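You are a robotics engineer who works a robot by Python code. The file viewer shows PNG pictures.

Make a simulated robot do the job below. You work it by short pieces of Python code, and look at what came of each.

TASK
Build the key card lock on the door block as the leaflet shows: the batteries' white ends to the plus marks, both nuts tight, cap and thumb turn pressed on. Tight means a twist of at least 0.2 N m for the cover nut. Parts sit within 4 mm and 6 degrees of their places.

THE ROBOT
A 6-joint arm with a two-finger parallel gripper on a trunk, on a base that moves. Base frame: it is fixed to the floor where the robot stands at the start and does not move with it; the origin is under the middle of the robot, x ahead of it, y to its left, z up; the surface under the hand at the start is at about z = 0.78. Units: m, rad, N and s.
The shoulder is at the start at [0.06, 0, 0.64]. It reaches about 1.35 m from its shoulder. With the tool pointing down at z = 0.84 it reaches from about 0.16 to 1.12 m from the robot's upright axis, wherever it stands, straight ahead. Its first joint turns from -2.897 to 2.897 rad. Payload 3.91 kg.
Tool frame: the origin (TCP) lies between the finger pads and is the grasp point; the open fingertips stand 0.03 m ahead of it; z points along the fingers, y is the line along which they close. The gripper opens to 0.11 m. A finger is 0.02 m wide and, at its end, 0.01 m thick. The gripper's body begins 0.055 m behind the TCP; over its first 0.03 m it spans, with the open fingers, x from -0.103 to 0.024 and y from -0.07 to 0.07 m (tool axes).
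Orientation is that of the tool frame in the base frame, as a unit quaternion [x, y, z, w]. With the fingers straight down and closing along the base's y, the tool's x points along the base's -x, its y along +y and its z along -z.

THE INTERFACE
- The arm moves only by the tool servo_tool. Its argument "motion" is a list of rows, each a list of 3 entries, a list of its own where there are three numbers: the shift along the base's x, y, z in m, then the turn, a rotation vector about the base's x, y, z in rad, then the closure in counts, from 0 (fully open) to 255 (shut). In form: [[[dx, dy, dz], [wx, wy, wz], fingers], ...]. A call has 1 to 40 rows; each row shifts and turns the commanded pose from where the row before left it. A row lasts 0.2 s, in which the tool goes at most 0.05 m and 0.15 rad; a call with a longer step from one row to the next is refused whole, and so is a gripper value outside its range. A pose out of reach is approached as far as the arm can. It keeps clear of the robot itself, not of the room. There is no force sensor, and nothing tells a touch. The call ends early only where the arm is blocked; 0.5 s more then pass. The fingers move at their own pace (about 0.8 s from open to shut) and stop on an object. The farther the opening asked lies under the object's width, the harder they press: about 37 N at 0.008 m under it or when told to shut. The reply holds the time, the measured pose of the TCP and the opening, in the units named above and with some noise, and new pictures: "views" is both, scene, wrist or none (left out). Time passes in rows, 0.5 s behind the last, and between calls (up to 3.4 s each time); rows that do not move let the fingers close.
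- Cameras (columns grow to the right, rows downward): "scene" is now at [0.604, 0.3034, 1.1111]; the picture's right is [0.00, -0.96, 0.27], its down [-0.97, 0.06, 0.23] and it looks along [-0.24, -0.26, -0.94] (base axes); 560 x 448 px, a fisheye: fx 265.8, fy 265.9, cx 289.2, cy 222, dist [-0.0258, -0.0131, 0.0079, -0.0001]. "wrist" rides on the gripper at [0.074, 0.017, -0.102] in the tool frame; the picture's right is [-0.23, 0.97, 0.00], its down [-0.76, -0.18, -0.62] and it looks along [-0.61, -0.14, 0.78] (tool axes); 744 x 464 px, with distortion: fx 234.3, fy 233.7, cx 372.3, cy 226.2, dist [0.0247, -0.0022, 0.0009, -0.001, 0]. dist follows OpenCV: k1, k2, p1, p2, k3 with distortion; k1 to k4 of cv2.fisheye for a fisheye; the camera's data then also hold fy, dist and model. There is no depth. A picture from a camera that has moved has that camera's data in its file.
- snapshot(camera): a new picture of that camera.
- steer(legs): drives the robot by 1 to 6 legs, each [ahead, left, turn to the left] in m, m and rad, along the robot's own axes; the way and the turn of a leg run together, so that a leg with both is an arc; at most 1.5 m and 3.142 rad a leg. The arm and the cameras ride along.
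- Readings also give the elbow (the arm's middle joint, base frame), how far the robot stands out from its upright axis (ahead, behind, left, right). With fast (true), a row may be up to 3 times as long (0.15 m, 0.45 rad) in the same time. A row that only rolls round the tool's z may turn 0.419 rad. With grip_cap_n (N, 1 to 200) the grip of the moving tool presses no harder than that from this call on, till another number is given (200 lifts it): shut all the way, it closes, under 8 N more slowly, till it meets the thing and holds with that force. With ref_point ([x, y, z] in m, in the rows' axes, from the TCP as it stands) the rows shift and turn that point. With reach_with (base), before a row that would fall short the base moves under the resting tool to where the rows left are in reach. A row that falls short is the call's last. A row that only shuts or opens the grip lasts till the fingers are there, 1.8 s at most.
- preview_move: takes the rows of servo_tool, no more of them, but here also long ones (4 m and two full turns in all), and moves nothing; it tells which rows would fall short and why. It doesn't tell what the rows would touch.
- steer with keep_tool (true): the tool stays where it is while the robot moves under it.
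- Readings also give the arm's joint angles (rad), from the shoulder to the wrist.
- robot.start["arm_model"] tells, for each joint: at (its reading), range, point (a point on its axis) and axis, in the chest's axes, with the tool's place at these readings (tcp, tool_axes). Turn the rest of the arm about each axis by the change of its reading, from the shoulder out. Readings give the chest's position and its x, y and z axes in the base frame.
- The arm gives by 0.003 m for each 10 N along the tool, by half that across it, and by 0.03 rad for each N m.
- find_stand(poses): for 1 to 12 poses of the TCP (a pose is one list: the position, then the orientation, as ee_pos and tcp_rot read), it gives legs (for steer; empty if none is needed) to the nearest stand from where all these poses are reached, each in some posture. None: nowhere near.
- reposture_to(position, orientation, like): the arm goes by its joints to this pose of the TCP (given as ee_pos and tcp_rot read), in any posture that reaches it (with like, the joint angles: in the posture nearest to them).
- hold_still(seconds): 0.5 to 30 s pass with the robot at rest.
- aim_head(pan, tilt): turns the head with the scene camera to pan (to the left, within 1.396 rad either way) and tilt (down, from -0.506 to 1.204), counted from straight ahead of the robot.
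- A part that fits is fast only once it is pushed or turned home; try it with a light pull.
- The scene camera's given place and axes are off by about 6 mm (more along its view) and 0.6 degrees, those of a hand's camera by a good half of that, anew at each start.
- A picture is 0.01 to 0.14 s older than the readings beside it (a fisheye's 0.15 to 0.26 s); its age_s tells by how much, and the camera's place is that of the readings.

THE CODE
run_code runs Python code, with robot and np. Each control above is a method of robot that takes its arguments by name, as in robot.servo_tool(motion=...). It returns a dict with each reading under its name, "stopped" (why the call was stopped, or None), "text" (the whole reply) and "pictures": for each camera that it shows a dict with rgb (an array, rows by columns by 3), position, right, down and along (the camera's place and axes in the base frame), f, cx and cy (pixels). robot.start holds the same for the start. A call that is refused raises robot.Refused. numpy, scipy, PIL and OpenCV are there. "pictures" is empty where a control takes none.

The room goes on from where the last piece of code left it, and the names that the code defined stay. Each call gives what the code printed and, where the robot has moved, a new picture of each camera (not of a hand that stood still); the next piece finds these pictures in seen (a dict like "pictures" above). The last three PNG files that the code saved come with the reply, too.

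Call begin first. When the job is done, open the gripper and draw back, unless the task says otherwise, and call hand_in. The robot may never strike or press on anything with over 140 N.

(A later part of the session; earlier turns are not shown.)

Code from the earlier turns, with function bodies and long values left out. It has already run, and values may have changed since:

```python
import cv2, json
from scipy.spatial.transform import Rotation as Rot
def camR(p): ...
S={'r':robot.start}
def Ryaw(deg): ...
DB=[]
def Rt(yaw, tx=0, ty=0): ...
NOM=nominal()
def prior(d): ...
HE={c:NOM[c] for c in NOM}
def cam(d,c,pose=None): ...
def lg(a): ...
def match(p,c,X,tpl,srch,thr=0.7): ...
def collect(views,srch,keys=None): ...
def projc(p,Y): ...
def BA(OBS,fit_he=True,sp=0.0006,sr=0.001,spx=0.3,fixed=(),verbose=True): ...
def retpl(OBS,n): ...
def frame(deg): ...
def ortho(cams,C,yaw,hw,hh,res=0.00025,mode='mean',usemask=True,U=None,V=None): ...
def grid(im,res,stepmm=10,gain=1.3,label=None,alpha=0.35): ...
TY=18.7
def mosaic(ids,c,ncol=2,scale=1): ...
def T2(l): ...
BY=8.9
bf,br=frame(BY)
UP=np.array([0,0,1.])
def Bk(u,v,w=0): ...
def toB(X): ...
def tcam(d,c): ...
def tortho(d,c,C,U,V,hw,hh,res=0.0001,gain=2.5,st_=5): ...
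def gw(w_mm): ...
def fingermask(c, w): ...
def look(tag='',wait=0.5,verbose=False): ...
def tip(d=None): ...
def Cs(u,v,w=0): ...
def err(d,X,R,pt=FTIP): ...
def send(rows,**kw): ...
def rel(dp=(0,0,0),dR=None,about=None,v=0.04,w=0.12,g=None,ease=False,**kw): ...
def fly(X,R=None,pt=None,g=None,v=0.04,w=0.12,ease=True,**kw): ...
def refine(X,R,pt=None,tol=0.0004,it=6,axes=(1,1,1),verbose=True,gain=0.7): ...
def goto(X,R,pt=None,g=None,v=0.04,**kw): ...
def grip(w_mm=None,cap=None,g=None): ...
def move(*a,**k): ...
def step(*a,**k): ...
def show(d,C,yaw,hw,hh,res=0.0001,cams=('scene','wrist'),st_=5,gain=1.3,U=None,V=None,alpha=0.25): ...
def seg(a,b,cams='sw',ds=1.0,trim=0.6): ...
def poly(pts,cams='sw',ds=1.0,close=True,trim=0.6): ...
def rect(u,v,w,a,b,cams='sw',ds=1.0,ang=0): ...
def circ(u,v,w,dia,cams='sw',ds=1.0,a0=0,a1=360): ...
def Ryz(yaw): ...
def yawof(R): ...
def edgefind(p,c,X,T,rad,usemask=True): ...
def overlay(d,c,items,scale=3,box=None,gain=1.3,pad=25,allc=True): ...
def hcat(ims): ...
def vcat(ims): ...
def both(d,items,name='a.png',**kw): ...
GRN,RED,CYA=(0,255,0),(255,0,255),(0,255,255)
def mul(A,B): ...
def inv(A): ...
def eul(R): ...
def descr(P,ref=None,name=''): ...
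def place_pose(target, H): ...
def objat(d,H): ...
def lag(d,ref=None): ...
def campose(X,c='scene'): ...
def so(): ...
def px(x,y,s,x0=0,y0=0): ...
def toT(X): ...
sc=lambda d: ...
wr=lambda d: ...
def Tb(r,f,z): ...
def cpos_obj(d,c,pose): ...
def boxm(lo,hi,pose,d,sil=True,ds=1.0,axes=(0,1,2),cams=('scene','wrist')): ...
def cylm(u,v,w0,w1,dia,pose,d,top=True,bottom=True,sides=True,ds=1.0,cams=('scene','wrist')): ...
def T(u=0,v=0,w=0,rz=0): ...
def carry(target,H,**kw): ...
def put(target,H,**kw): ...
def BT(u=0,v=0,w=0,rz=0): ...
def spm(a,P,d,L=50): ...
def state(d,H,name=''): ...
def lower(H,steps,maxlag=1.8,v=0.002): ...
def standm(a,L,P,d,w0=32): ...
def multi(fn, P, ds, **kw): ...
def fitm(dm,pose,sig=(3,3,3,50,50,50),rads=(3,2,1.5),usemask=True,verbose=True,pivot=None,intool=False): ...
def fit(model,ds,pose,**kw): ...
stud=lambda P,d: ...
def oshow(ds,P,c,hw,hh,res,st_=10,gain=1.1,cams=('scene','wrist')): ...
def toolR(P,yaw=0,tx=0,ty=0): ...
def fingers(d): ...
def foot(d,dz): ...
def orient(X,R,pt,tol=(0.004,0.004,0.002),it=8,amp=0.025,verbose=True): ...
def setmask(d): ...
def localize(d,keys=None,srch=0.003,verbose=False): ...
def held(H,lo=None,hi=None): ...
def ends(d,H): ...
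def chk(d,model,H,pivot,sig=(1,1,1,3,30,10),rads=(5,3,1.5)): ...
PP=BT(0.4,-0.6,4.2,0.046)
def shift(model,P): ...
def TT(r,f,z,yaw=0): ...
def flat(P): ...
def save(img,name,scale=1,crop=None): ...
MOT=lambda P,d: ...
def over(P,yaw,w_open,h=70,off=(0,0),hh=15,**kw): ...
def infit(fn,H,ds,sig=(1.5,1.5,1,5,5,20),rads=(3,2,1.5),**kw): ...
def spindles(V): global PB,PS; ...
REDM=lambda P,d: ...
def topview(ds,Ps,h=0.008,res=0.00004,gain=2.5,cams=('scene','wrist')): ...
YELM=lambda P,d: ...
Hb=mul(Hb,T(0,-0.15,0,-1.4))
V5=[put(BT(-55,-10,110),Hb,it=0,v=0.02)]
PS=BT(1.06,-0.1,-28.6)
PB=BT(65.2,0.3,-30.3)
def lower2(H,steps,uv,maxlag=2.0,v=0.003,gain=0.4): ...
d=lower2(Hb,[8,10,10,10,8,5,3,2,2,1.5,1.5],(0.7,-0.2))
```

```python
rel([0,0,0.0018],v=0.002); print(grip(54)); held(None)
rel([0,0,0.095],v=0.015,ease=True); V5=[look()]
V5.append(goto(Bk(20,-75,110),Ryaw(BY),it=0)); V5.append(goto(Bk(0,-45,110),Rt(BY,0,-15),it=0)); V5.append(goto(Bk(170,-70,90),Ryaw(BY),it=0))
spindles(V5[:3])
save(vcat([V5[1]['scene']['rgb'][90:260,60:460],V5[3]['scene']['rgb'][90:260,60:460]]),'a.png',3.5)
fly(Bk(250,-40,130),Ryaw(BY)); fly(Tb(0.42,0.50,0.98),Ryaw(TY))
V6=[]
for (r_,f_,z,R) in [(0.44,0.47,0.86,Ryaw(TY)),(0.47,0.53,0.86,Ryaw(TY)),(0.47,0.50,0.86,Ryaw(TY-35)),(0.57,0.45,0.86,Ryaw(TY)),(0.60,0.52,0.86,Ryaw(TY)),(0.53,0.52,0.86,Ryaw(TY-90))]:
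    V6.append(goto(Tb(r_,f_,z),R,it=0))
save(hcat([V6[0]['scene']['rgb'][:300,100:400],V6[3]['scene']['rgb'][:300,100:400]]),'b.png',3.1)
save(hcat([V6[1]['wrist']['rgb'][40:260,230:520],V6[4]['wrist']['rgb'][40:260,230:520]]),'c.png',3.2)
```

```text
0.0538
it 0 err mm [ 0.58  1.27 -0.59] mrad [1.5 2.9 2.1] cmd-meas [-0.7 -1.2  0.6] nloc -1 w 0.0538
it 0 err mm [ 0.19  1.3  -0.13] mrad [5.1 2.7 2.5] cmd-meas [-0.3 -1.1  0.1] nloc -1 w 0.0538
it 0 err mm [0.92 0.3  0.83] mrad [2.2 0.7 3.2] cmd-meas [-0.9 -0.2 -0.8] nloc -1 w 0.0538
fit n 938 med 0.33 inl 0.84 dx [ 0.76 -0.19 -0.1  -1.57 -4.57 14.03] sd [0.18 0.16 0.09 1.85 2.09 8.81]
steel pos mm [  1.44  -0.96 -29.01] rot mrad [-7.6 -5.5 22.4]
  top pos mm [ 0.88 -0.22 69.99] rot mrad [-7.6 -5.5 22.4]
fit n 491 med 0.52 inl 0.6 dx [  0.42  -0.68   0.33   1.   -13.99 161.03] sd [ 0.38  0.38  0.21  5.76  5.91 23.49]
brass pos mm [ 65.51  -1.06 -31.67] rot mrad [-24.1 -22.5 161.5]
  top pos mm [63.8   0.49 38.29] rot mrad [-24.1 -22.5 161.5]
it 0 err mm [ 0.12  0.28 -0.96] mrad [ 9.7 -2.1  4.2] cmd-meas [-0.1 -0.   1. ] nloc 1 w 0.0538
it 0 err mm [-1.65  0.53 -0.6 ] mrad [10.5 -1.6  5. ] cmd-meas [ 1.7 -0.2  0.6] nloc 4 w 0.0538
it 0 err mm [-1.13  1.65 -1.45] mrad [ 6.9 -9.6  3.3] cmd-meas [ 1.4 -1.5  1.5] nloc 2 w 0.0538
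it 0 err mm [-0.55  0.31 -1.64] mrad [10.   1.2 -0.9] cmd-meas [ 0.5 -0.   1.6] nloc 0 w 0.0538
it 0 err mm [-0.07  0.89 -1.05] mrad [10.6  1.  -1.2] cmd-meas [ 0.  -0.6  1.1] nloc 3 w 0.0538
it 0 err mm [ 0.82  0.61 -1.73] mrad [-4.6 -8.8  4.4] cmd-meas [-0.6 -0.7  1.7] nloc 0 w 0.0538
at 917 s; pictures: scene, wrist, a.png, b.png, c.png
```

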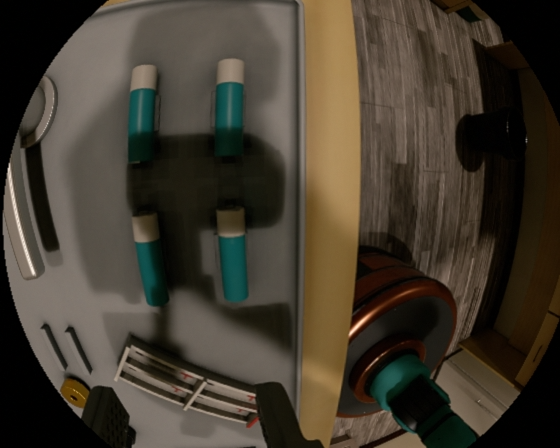

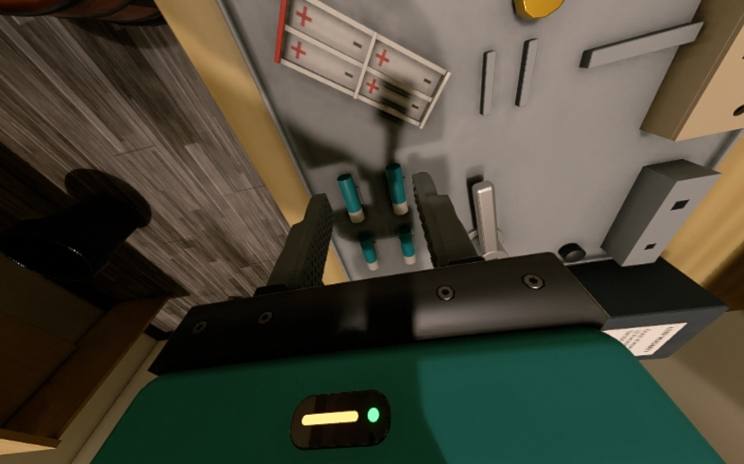

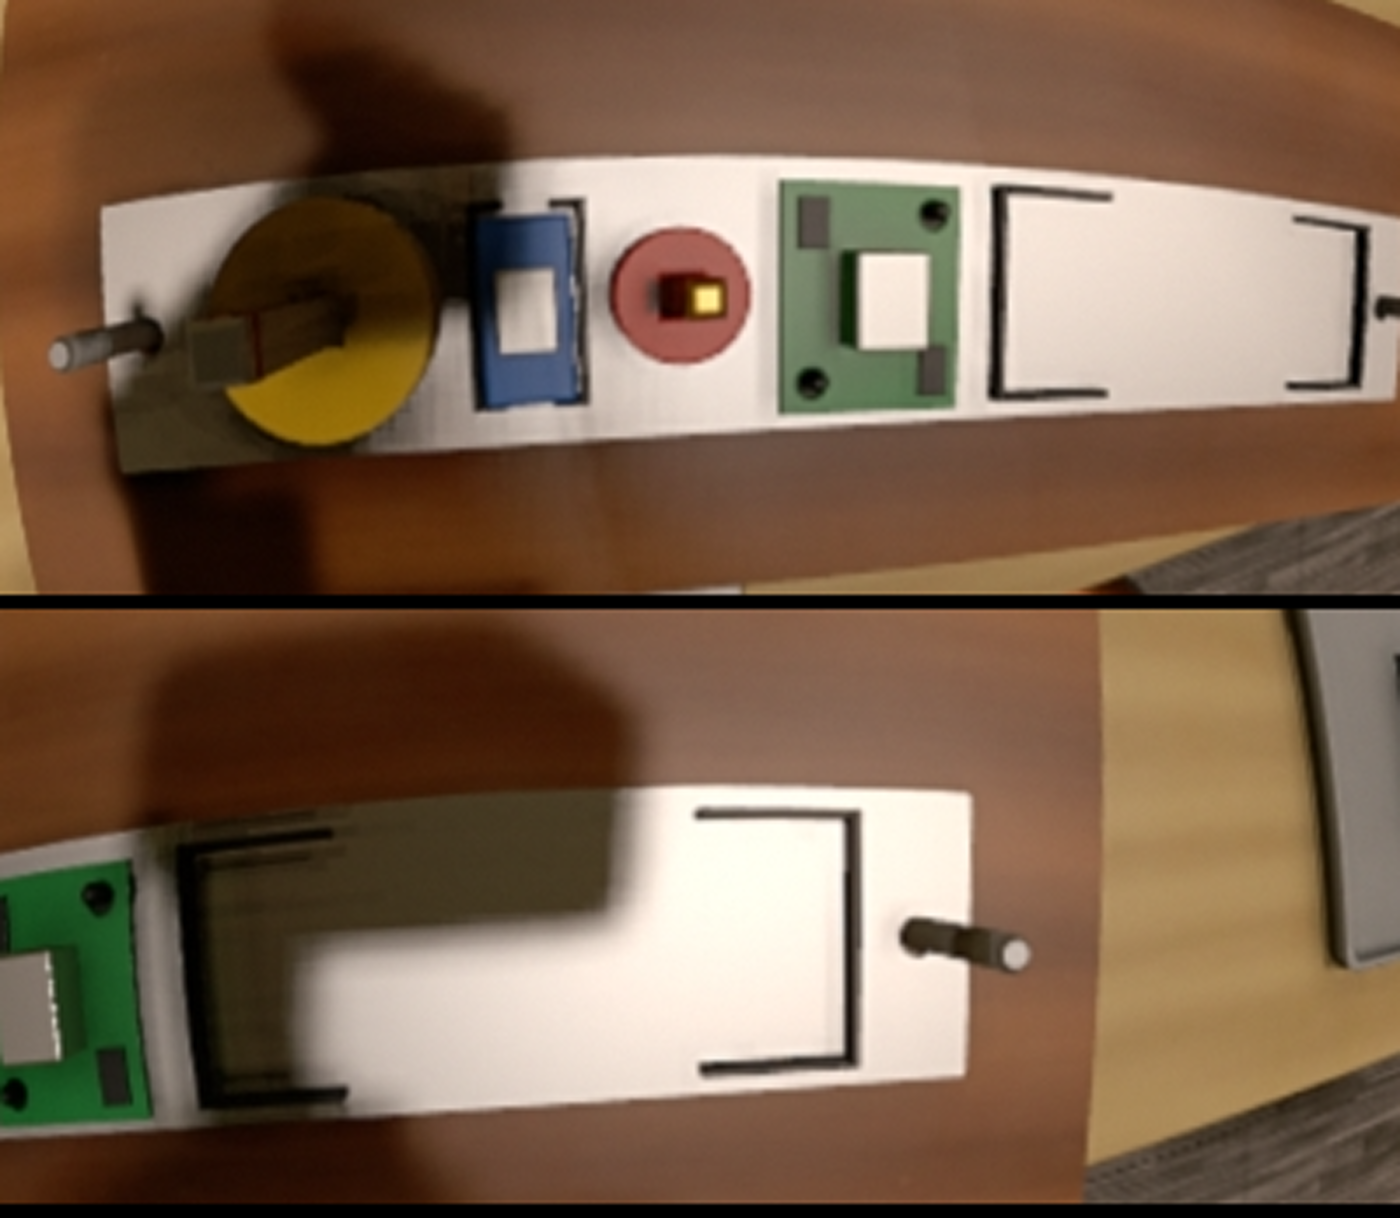

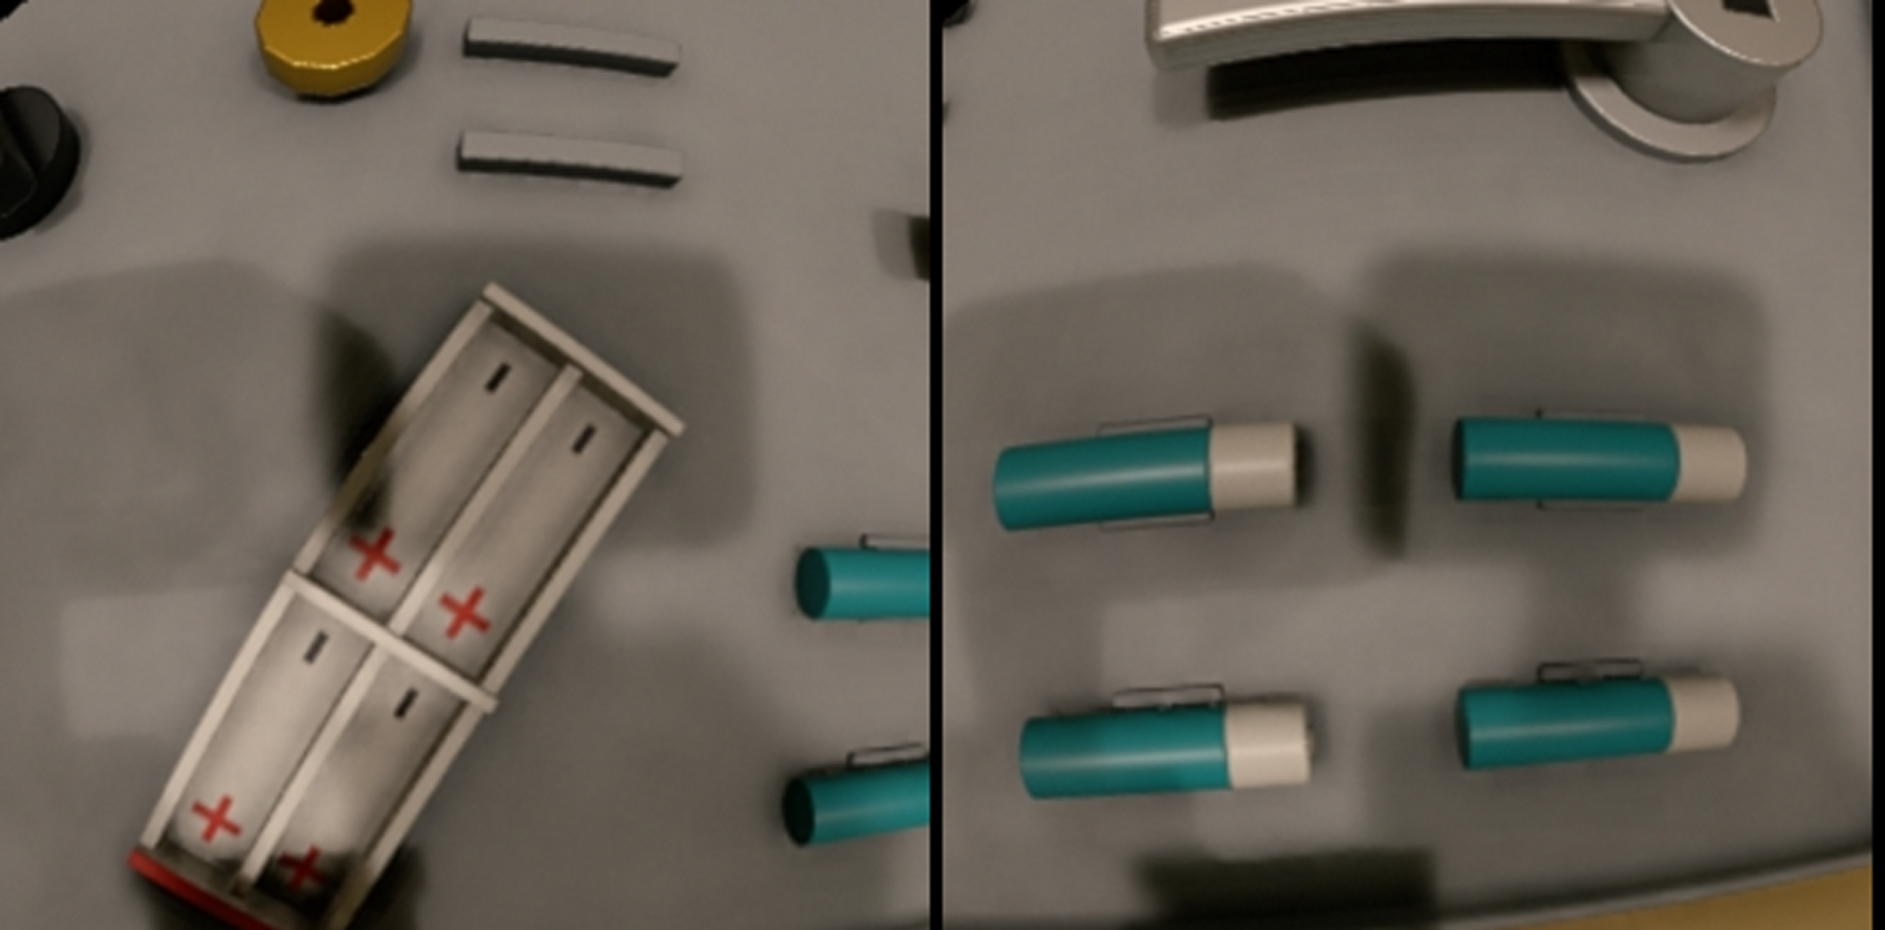

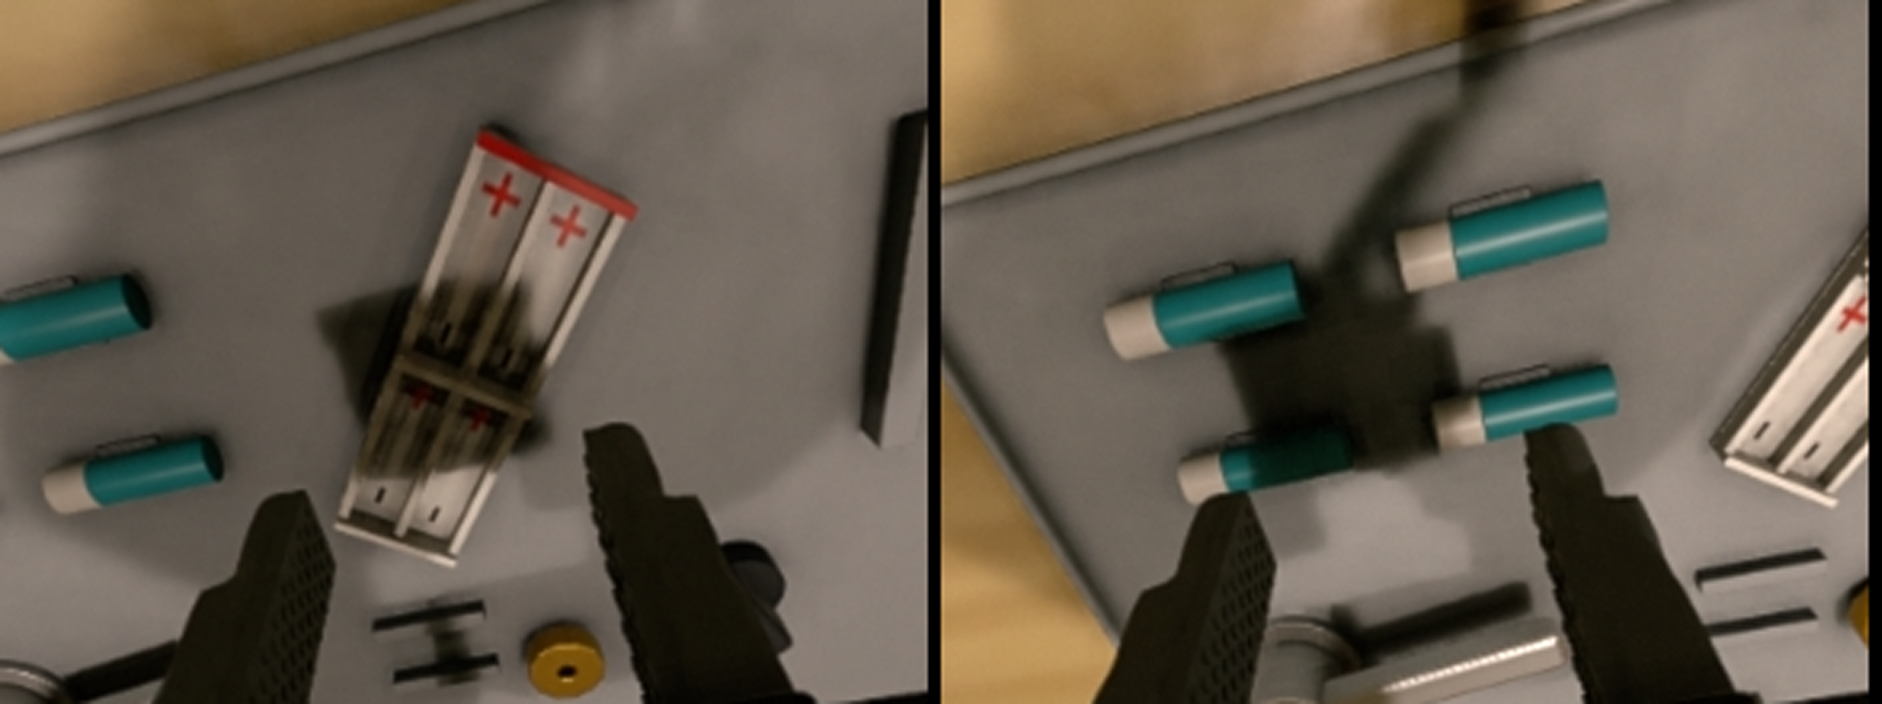

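```python
HD=TT(0.4655,0.532,0.7995,-125.6)
rows=[]
for z in (0,-3.5,-9):
    rows.append(oshow(V6[:3]+[V6[5]],HD,(0,0,z),0.065,0.026,0.00011,st_=5))
save(vcat(rows),'a.png')
def side(d,c,P,C,hw,hh,res=0.0001):
    return grid(ortho([cam(d,c)],mul(P,T(*C))[0],0,hw,hh,res,U=P[1].apply([1,0,0]),V=-UP,usemask=False),res,5,gain=1.5,alpha=0.25,label=c)
save(vcat([side(V6[3],'scene',HD,(0,19.5,-5),0.065,0.014),side(V6[4],'wrist',HD,(0,19.5,-5),0.065,0.014),oshow(V6[3:],TT(0.604,0.517,0.7945),(0,0,0),0.075,0.04,0.00011,st_=5)]),'b.png')
```

```text
at 917 s; pictures: a.png, b.png
```

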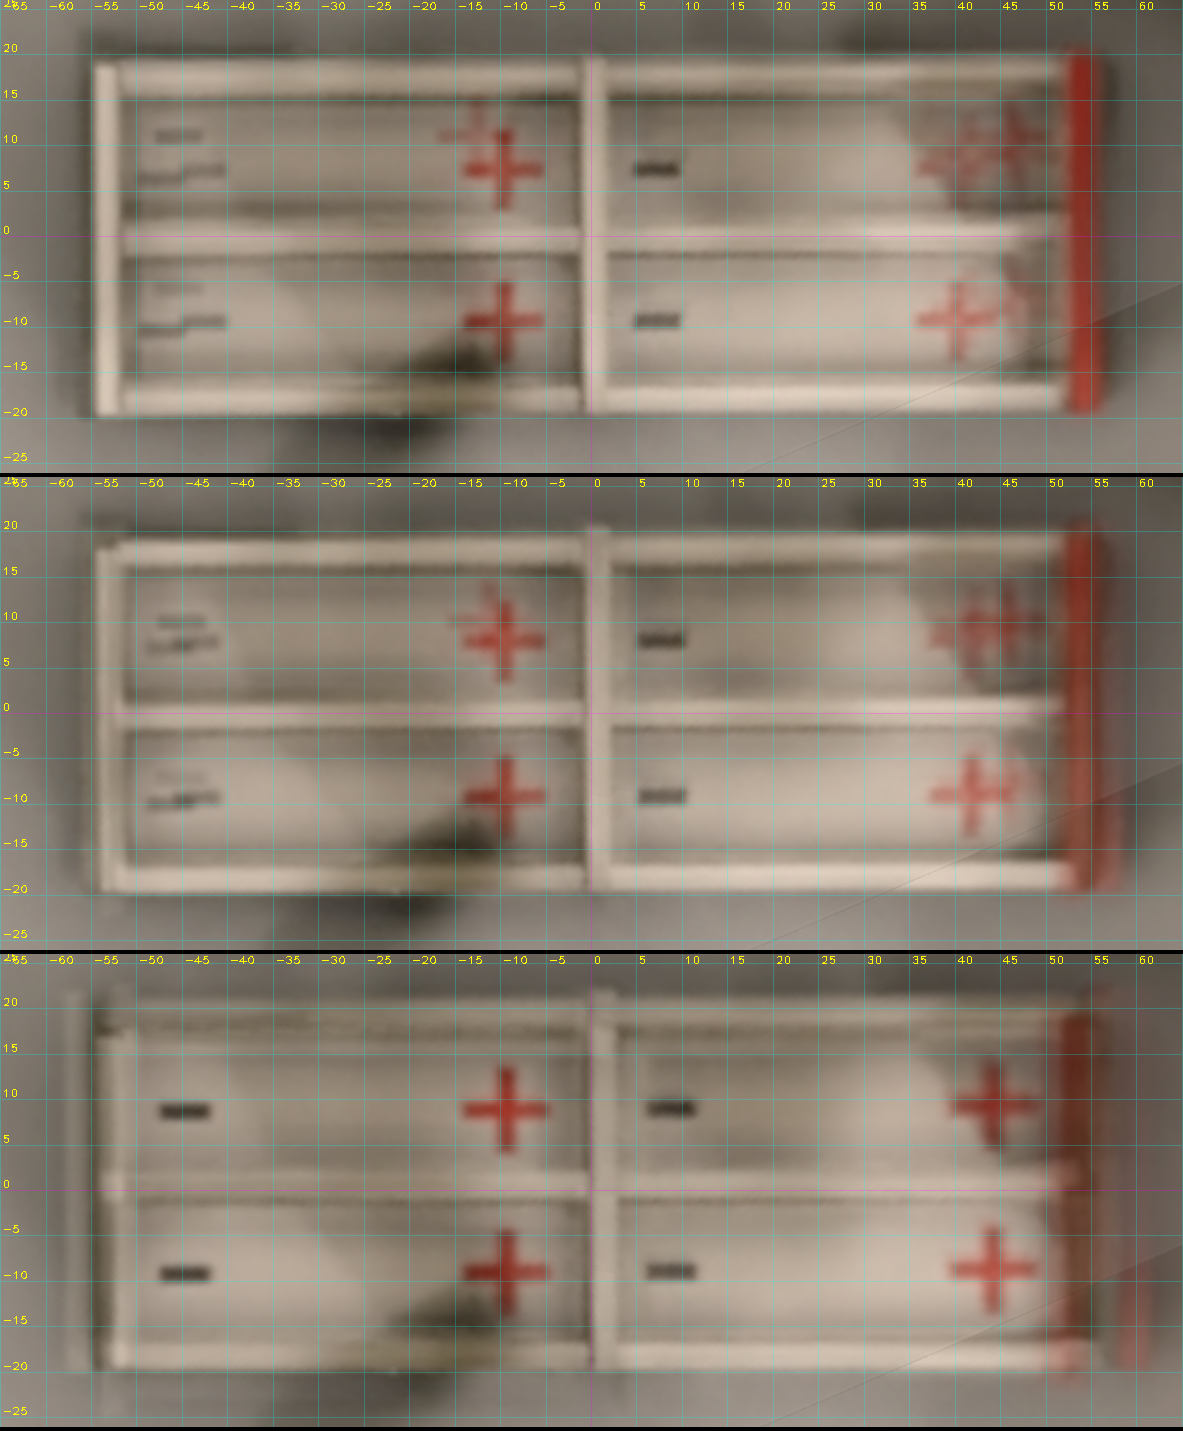

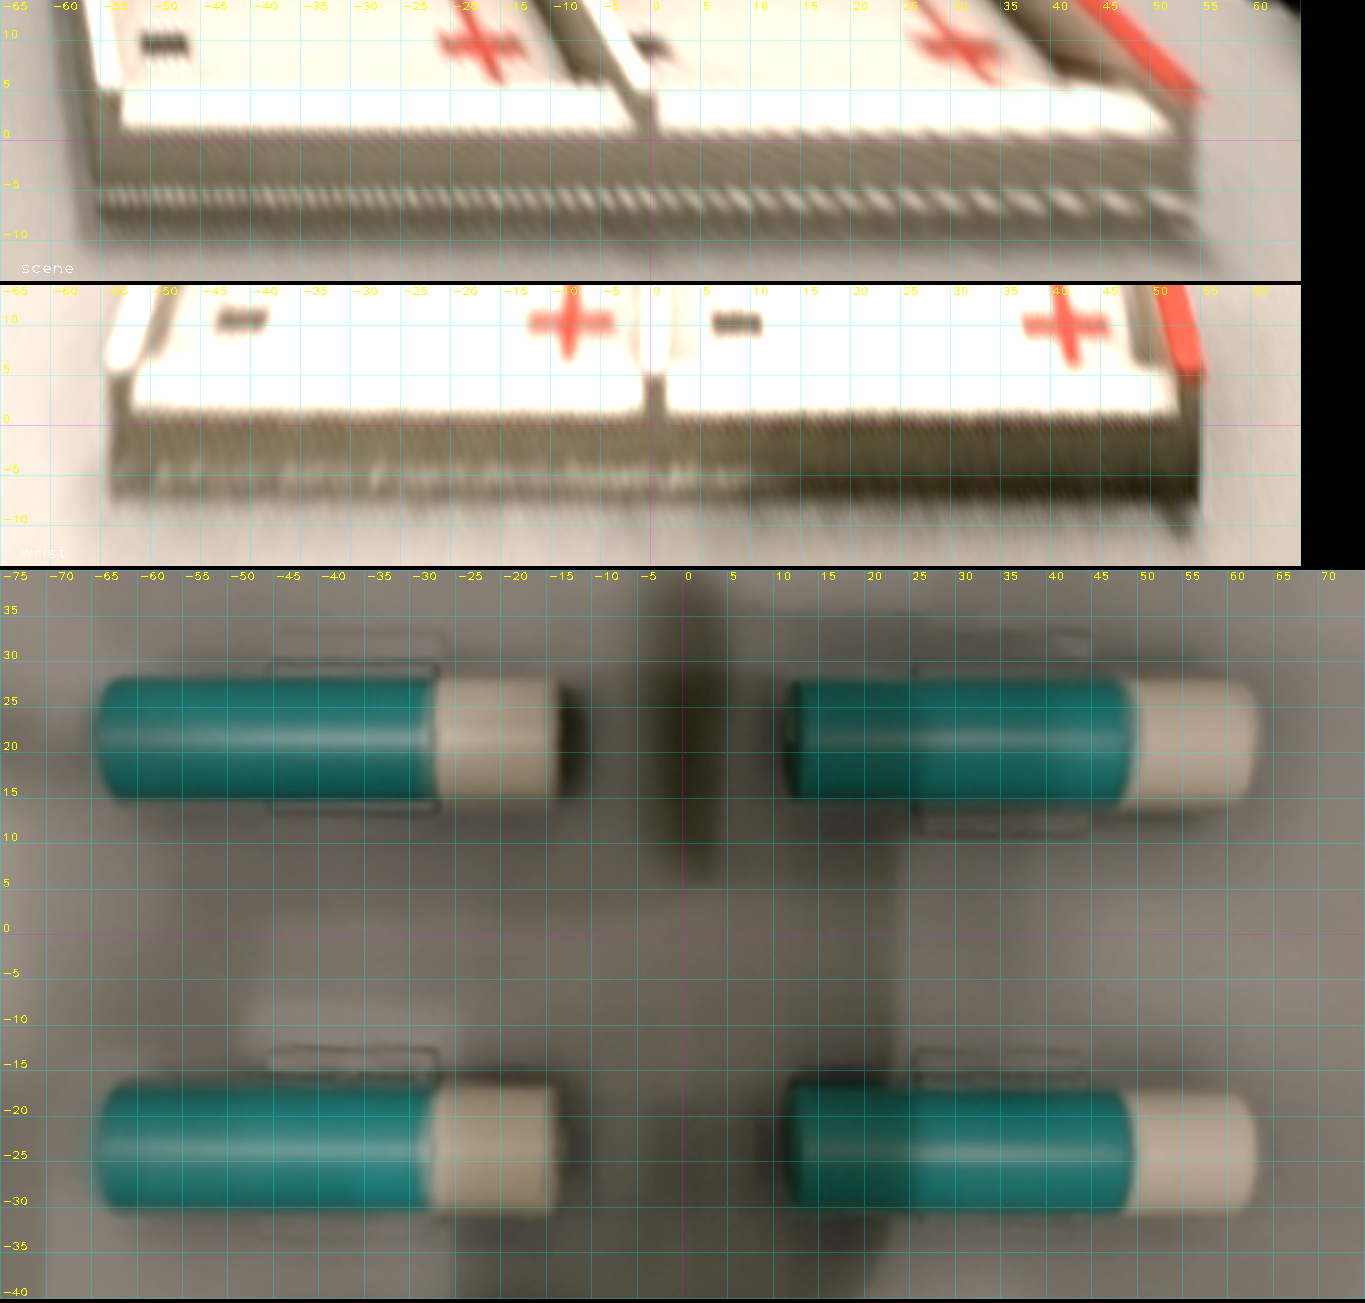

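```python
def plus(u,v,w,a=4.8,t=0.75):
    return poly([(u+x,v+y,w) for x,y in[(t,t),(t,a),(-t,a),(-t,t),(-a,t),(-a,-t),(-t,-t),(-t,-a),(t,-a),(t,-t),(a,-t),(a,t)]],ds=0.7,trim=0.5)
def HOL(P,d):
    m=boxm((-54.8,-19.5,-12.5),(54.8,19.5,-4),P,d,axes=(0,),ds=1.5)
    m+=[x for x in boxm((-54.8,-19.5,-12.5),(54.8,19.5,0),P,d,axes=(1,),ds=1)]
    m+=rect(53.6,0,0.2,3,39)
    for u in(-9.5,43.9):
        for v in(-9,9): m+=plus(u,v,-9.7)
    return m
HD=multi(HOL,mul(HD,T(0.2,0,0)),V6[:3]+[V6[5]],sig=(1,1,1,2,2,20)); descr(HD); HD=flat(HD)
d=over(HD,90,51,hh=10)
P=multi(HOL,HD,[d],sig=(2,2,1,1,1,30)); descr(P,HD)
both(d,[(HOL(P,d),P,GRN),foot(d,20)],allc=False)
```

```text
fit n 3483 med 0.43 inl 0.72 dx [ 0.19 -0.02  0.83 -2.33 -2.    3.49] sd [0.02 0.02 0.04 1.6  0.84 0.48]
 [ 0.6528 -0.2702  0.8003] yaw -106.7 up [   1.2   -2.8 1000. ]
it 2 err mm [ 0.57  0.1  -0.61] mrad [ 3.5 -1.2 -0.8] cmd-meas [ 0.7 -1.3  1.1] nloc 0 w 0.0504
fit n 839 med 0.24 inl 0.81 dx [-0.5   0.32  0.11 -0.32  0.73  1.38] sd [0.03 0.03 0.05 0.98 0.76 0.75]
 pos mm [-0.5   0.32  0.11] rot mrad [-0.3  0.7  1.4]
at 929 s; pictures: scene, wrist, a.png
```

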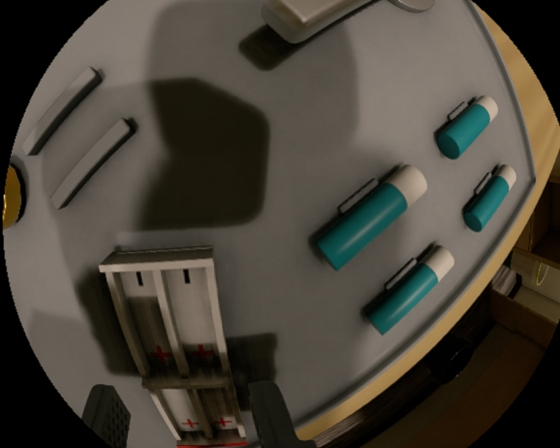

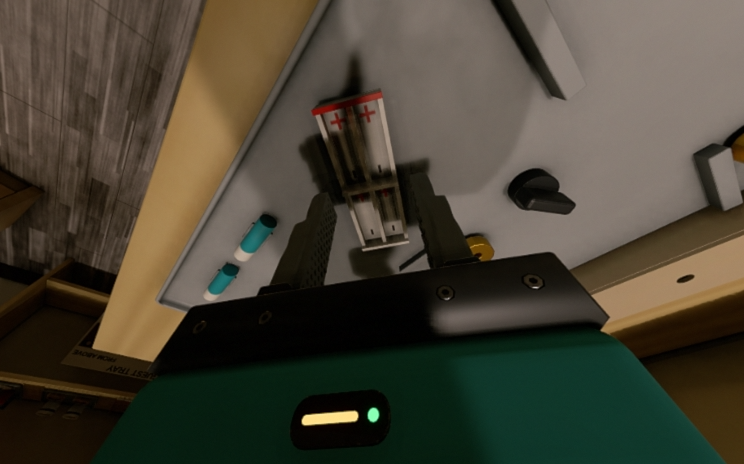

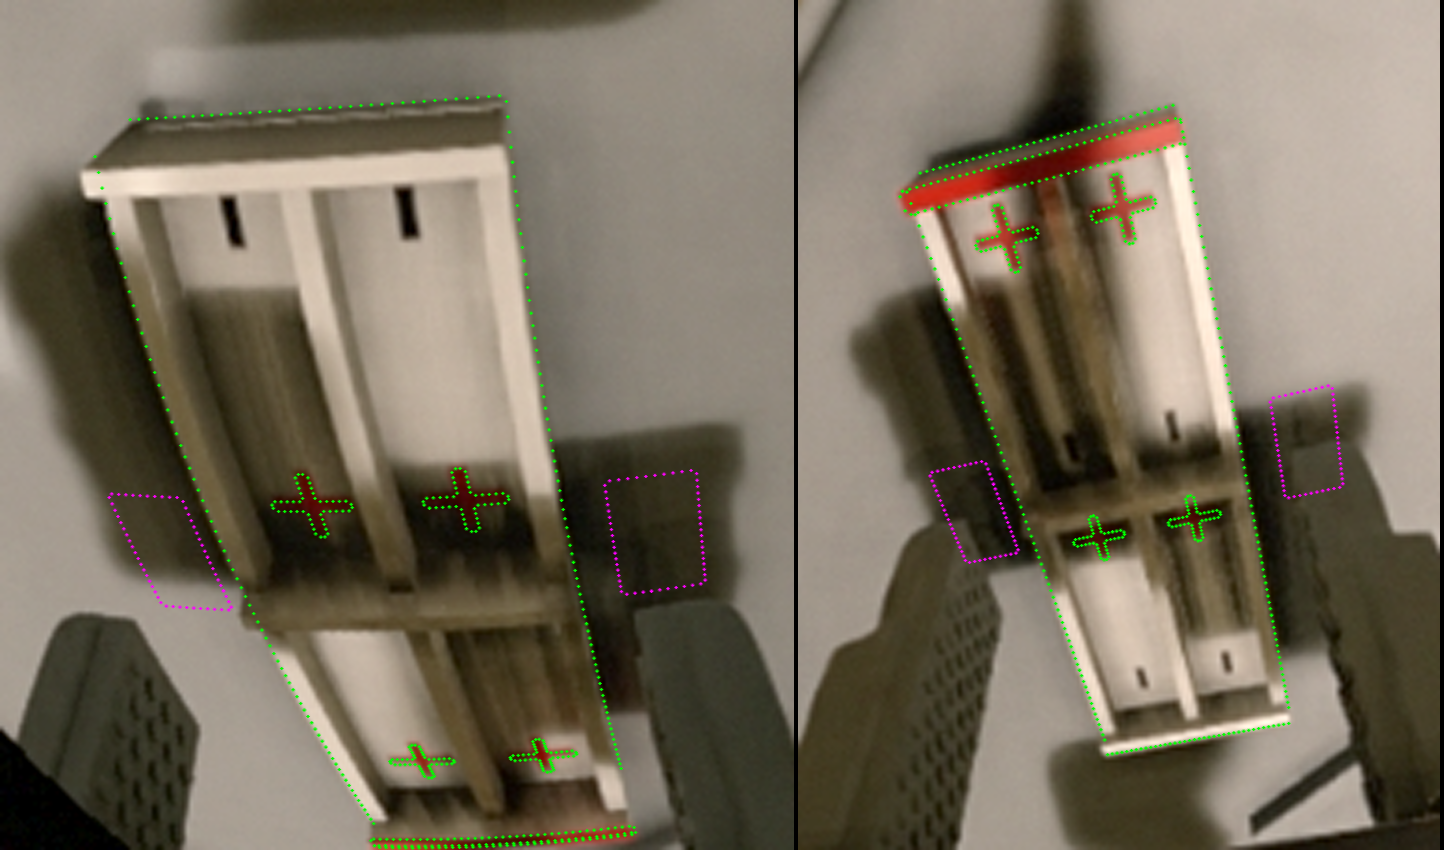

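```python
d=goto(mul(HD,T(-0.3,0.2,-10))[0],toolR(HD,90),it=2,v=0.008); print(lag(d))
print(grip(g=255,cap=22)); d=look(); Hb=mul(inv(d['pose']),HD)
rel([0,0,0.02],v=0.005); d0=look(); rel([0,0,0.17],v=0.03,ease=True); d1=look()
held(Hb,(-55,-20,-13),(55,20,0))
carry(BT(330,60,125),Hb); d3=look(); carry(mul(PP,T(185.7,0,110)),Hb); d2=look(); d=put(mul(PP,T(185.7,0,30)),Hb,it=1,v=0.02)
Hb=infit(HOL,Hb,[d0,d1,d2,d3,d],sig=(1.5,1.5,1,5,10,20)); state(d,Hb)
BPOCK=poly([(155,-20.4,4),(129.7,-20.4,4),(129.7,20.4,4),(155,20.4,4)],close=False)+poly([(216,-20.4,4),(241.7,-20.4,4),(241.7,20.4,4),(216,20.4,4)],close=False)
both(d,[(HOL(objat(d,Hb),d),objat(d,Hb),GRN),(BPOCK,PP,CYA)],allc=False,gain=1.5)
save(oshow([V5[3]],PP,(185.7,0,4),0.065,0.027,0.0001,st_=5,cams=('scene',)),'b.png')
```

```text
it 2 err mm [-0.31  0.52  0.22] mrad [ 3.1 -1.4 -0.4] cmd-meas [ 0.4 -1.2  0.8] nloc 0 w 0.0504
(array([1.323 , 0.1469, 0.7618]), array([-1.8726, -2.8877,  0.405 ]))
0.0384
it 1 err mm [-0.38  0.28 -0.15] mrad [2.8 5.6 1.5] cmd-meas [ 1.3 -0.8  0.1] nloc -1 w 0.0384
fit n 2612 med 0.27 inl 0.81 dx [ 0.01  0.12  0.15 -8.54 -3.3   1.83] sd [0.01 0.03 0.03 2.32 1.   0.43]
in-hand change pos mm [0.01 0.12 0.15] rot mrad [-8.5 -3.3  1.8]
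 obj [185.78  -0.66  34.2 ] rot [-13.6   0.4   4.1] lag [1.1 1.3 0.1] [ 5.1 -3.7 -1.5] w 0.0384
at 954 s; pictures: scene, wrist, a.png, b.png
```

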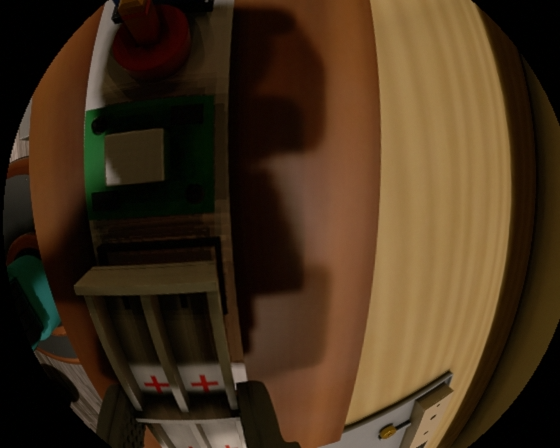

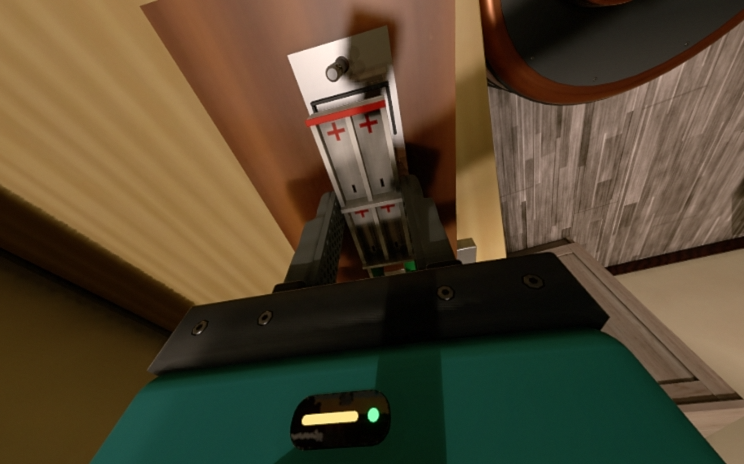

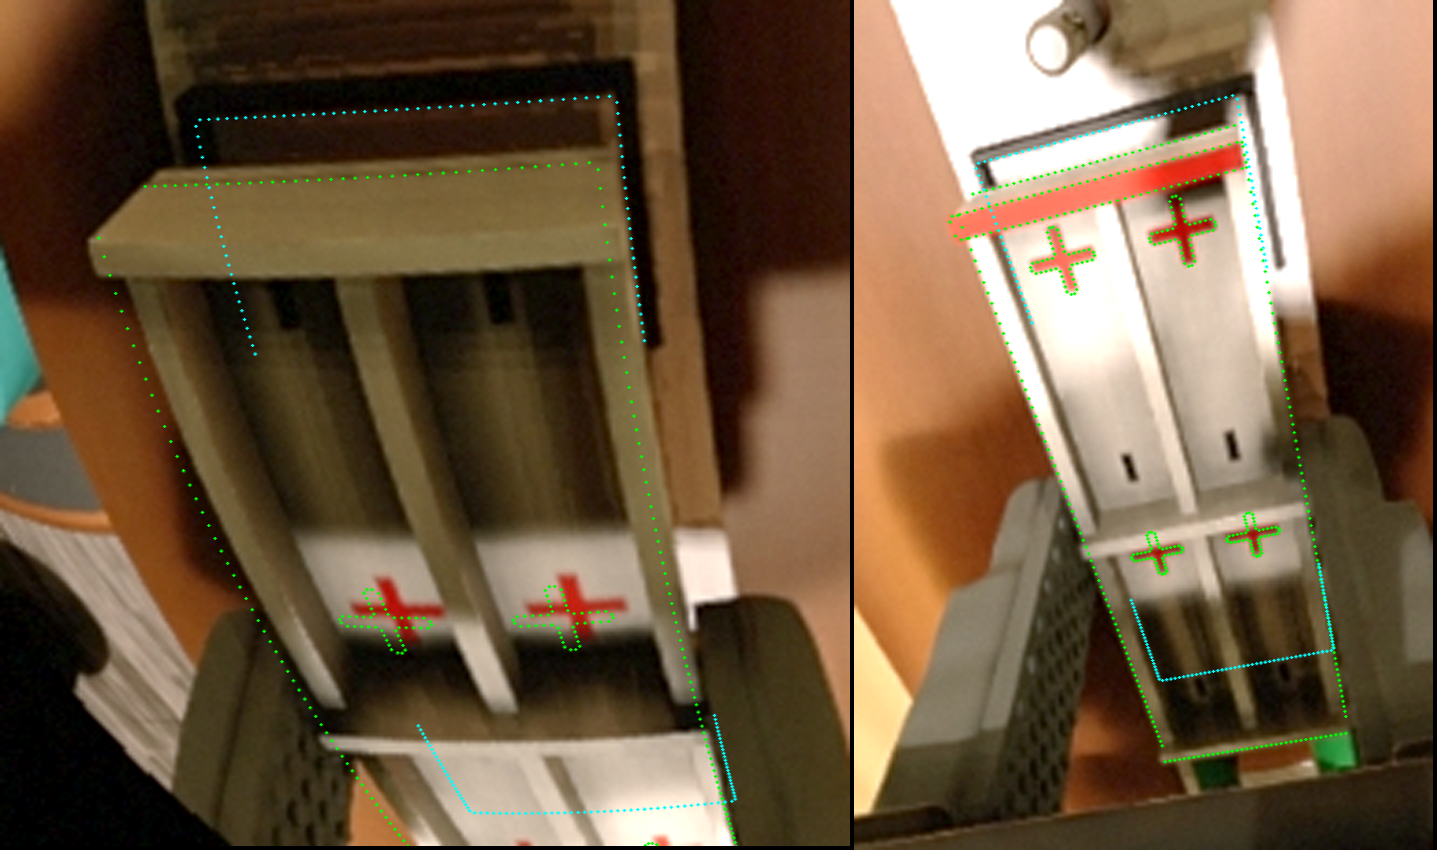

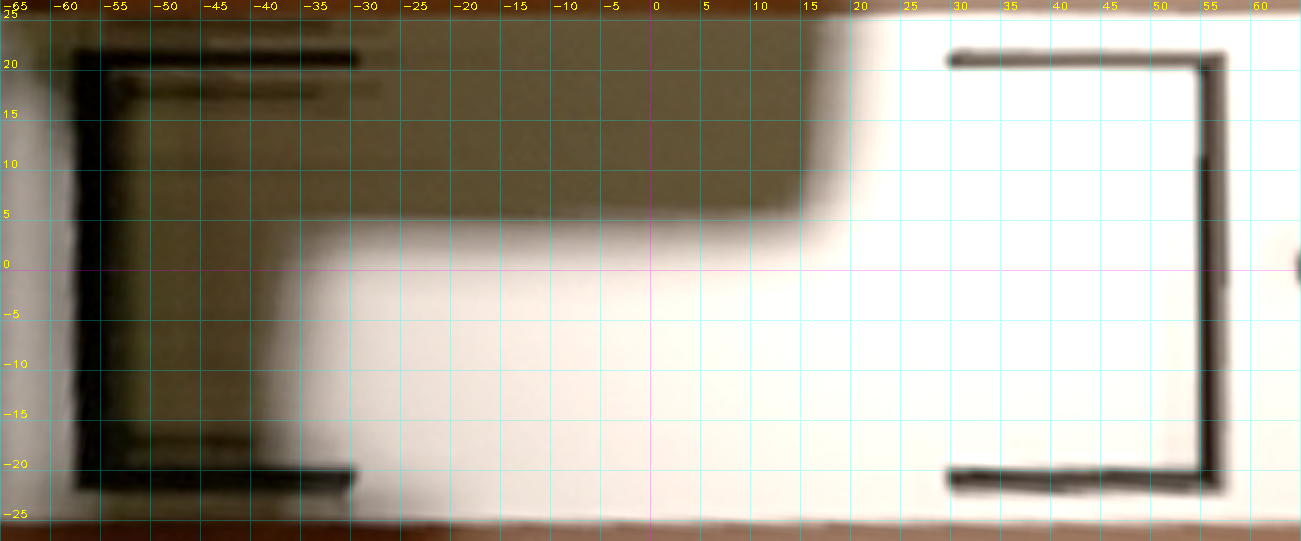

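```python
ids=list(range(len(DB)-9,len(DB)))
for i in ids:
    x=DB[i]; a=prior(x); R=Rot.from_quat(x['r']['tcp_rot'])
    print(i,x['r']['t'],x['r']['grip_width'],(R.inv().apply(x['scene']['position']-np.array(x['r']['ee_pos']))*1000).round(1),eul((R.inv()*Rot.from_matrix(camR(x['scene'])))*NOM['scene'][1].inv()),x['scene']['age_s'],x['scene']['cx'],x['scene']['cy'],x['scene']['f'])
m=HOL(objat(d,Hb),d)
save(vcat([hcat([overlay(x,'scene',[(m,objat(x,Hb),GRN)],scale=2.6,box=(60,240,300,448),allc=False,gain=1.8) for x in row]) for row in ([d0,d1,d3],[d2,DB[-2],d])]),'a.png')
```

```text
416 932.1 0.0504 [-87.3 -26.5 -35.5] [ 0.4  1.5 -0.6] 0.193 289.2 222.0 265.8
417 932.8 0.0504 [-86.6 -27.2 -35.8] [ 0.4  1.4 -0.6] 0.211 289.2 222.0 265.8
418 935.0 0.0384 [-86.5 -27.2 -35.9] [ 0.7  1.4 -0.4] 0.217 289.2 222.0 265.8
419 936.6 0.0384 [-86.4 -26.9 -34.4] [ 0.7  1.4 -0.5] 0.216 289.2 222.0 265.8
420 939.8 0.0384 [-87.7 -26.9 -34.7] [ 0.7  1.4 -0.5] 0.221 289.2 222.0 265.8
421 947.5 0.0384 [-85.9 -27.6 -34.9] [1.  1.3 2.9] 0.215 289.2 222.0 265.8
422 950.1 0.0384 [-87.8 -28.6 -34.1] [1.  1.5 2.9] 0.202 289.2 222.0 265.8
423 952.9 0.0384 [-86.5 -27.7 -34.1] [1.  1.6 2.9] 0.222 289.2 222.0 265.8
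424 953.9 0.0384 [-86.7 -27.4 -33.6] [1.  1.6 2.9] 0.19 289.2 222.0 265.8
at 954 s; pictures: a.png
```

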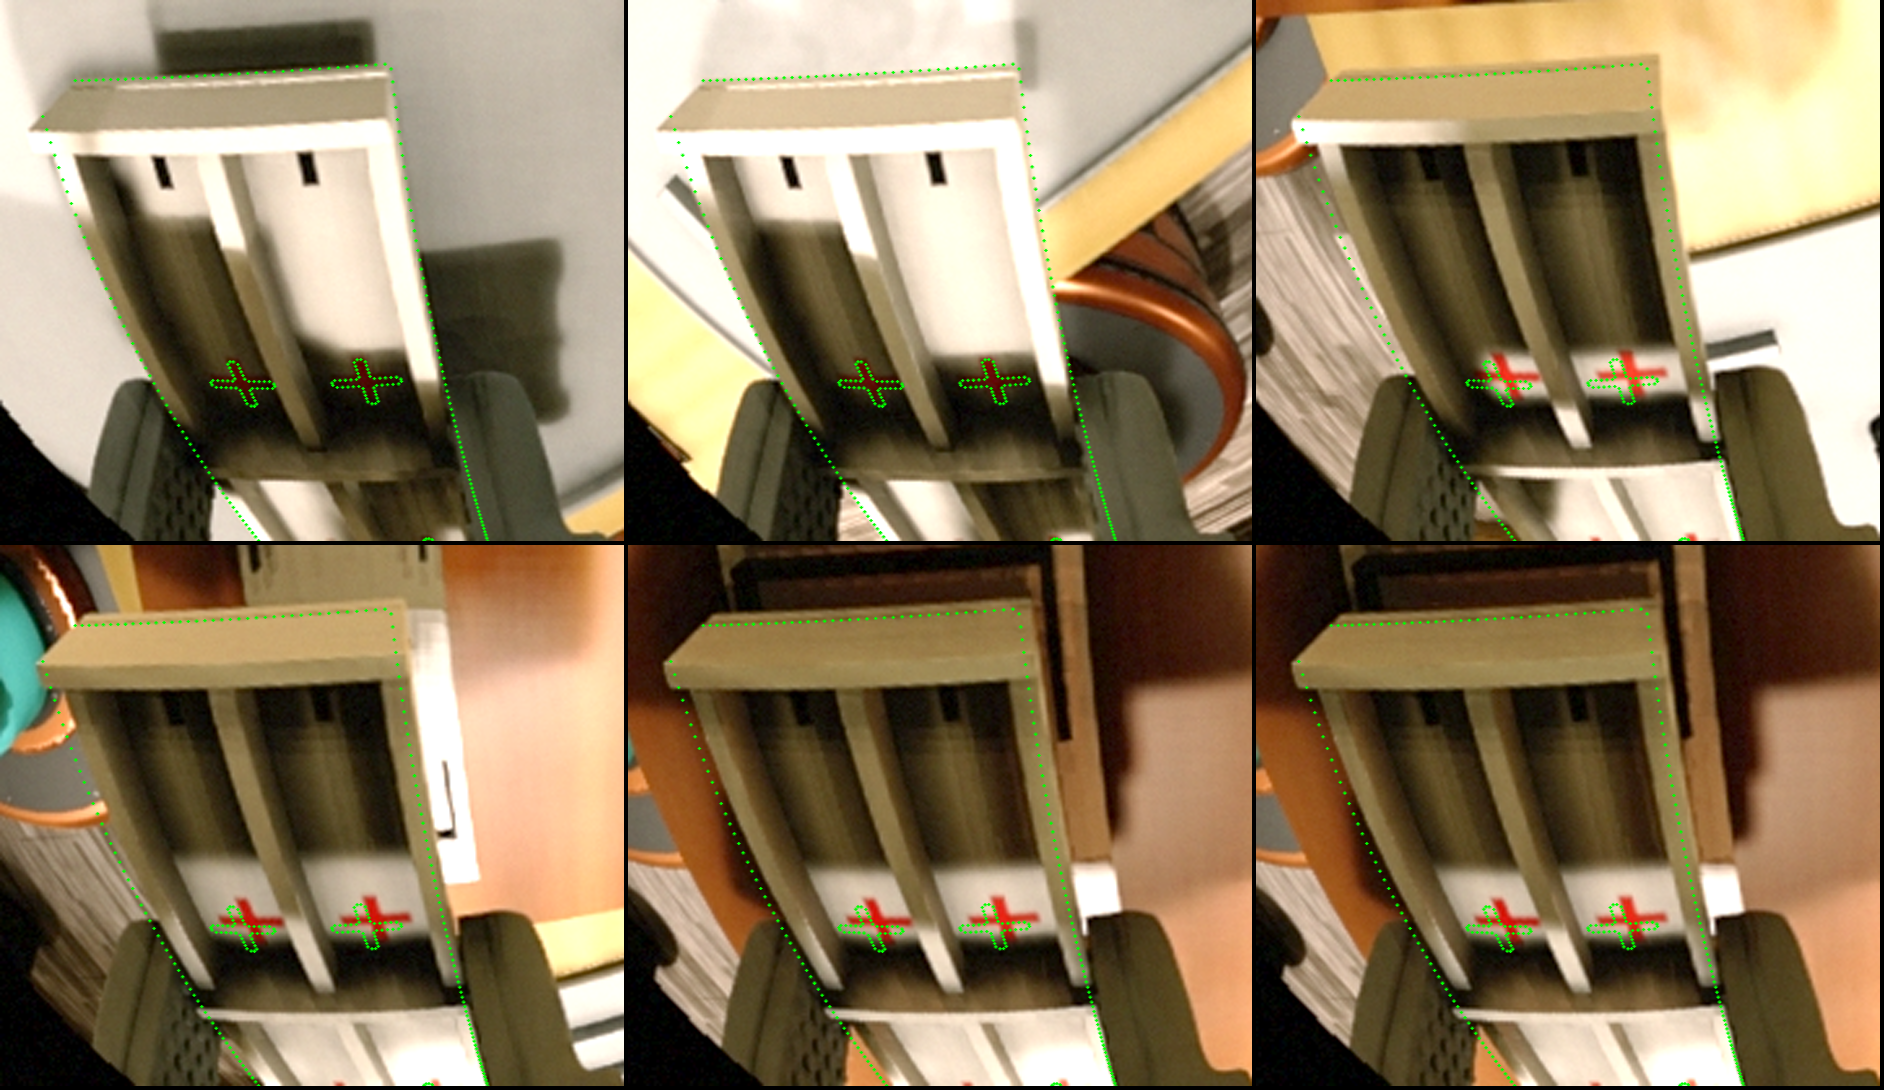

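```python
def crop(x,c,box,s): 
    x0,y0,x1,y1=box; im=np.clip(255*(x[c]['rgb'][y0:y1,x0:x1]/255.)**0.6*1.3,0,255).astype(np.uint8); im=cv2.resize(im,None,fx=s,fy=s,interpolation=cv2.INTER_CUBIC)
    for k in range(0,x1-x0,10): im[:,int((k+.5)*s)]=im[:,int((k+.5)*s)]//2+np.array([0,127,127],np.uint8)
    for k in range(0,y1-y0,10): im[int((k+.5)*s)]=im[int((k+.5)*s)]//2+np.array([0,127,127],np.uint8)
    return im
save(vcat([crop(x,'scene',(90,360,300,448),7) for x in (d1,d3)]),'a.png')
save(hcat([crop(x,'wrist',(290,90,450,290),5.5) for x in (d1,d3)]),'b.png')
for x in (d1,d3,d2,d): 
    for c in ('s','w'):
        mm=[q for q in m if q['cams']==c]+[dict(q,cams=c) for q in m if q['cams']=='sw']
        print(x['r']['t'],c,end=' '); fit(mm,x,Hb,sig=(3,3,3,20,20,20),rads=(7,4,2,1.5),intool=True)
```

```text
939.8 s fit n 177 med 0.32 inl 0.78 dx [ 1.21 -0.82 -1.97  3.77 24.83  2.02] sd [0.09 0.12 0.18 9.73 4.98 3.47]
939.8 w fit n 388 med 0.16 inl 0.88 dx [ -0.3    0.23  -1.61  16.3  -12.44  -4.86] sd [0.06 0.07 0.19 6.4  2.54 1.27]
947.5 s fit n 195 med 0.26 inl 0.83 dx [-0.96  1.37 -0.67 11.56  8.61  4.64] sd [0.09 0.09 0.12 7.45 4.34 2.85]
947.5 w fit n 413 med 0.18 inl 0.9 dx [ -0.17   0.14  -1.34  12.61 -13.93  -3.74] sd [0.06 0.07 0.18 6.7  2.49 1.12]
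950.1 s fit n 196 med 0.28 inl 0.84 dx [-1.04  1.37 -0.67  8.8   7.98  0.83] sd [0.09 0.09 0.12 7.22 5.08 2.96]
950.1 w fit n 416 med 0.17 inl 0.89 dx [ -0.09   0.14  -0.96  10.69 -18.07  -4.59] sd [0.06 0.07 0.17 6.18 2.37 1.17]
953.9 s fit n 200 med 0.26 inl 0.92 dx [-1.18  1.48 -0.47  1.97 16.93 -4.54] sd [0.08 0.08 0.11 6.61 4.15 2.31]
953.9 w fit n 416 med 0.2 inl 0.88 dx [ -0.03   0.17  -0.84   7.36 -19.25  -5.61] sd [0.06 0.07 0.18 6.47 2.43 1.17]
at 954 s; pictures: a.png, b.png
```

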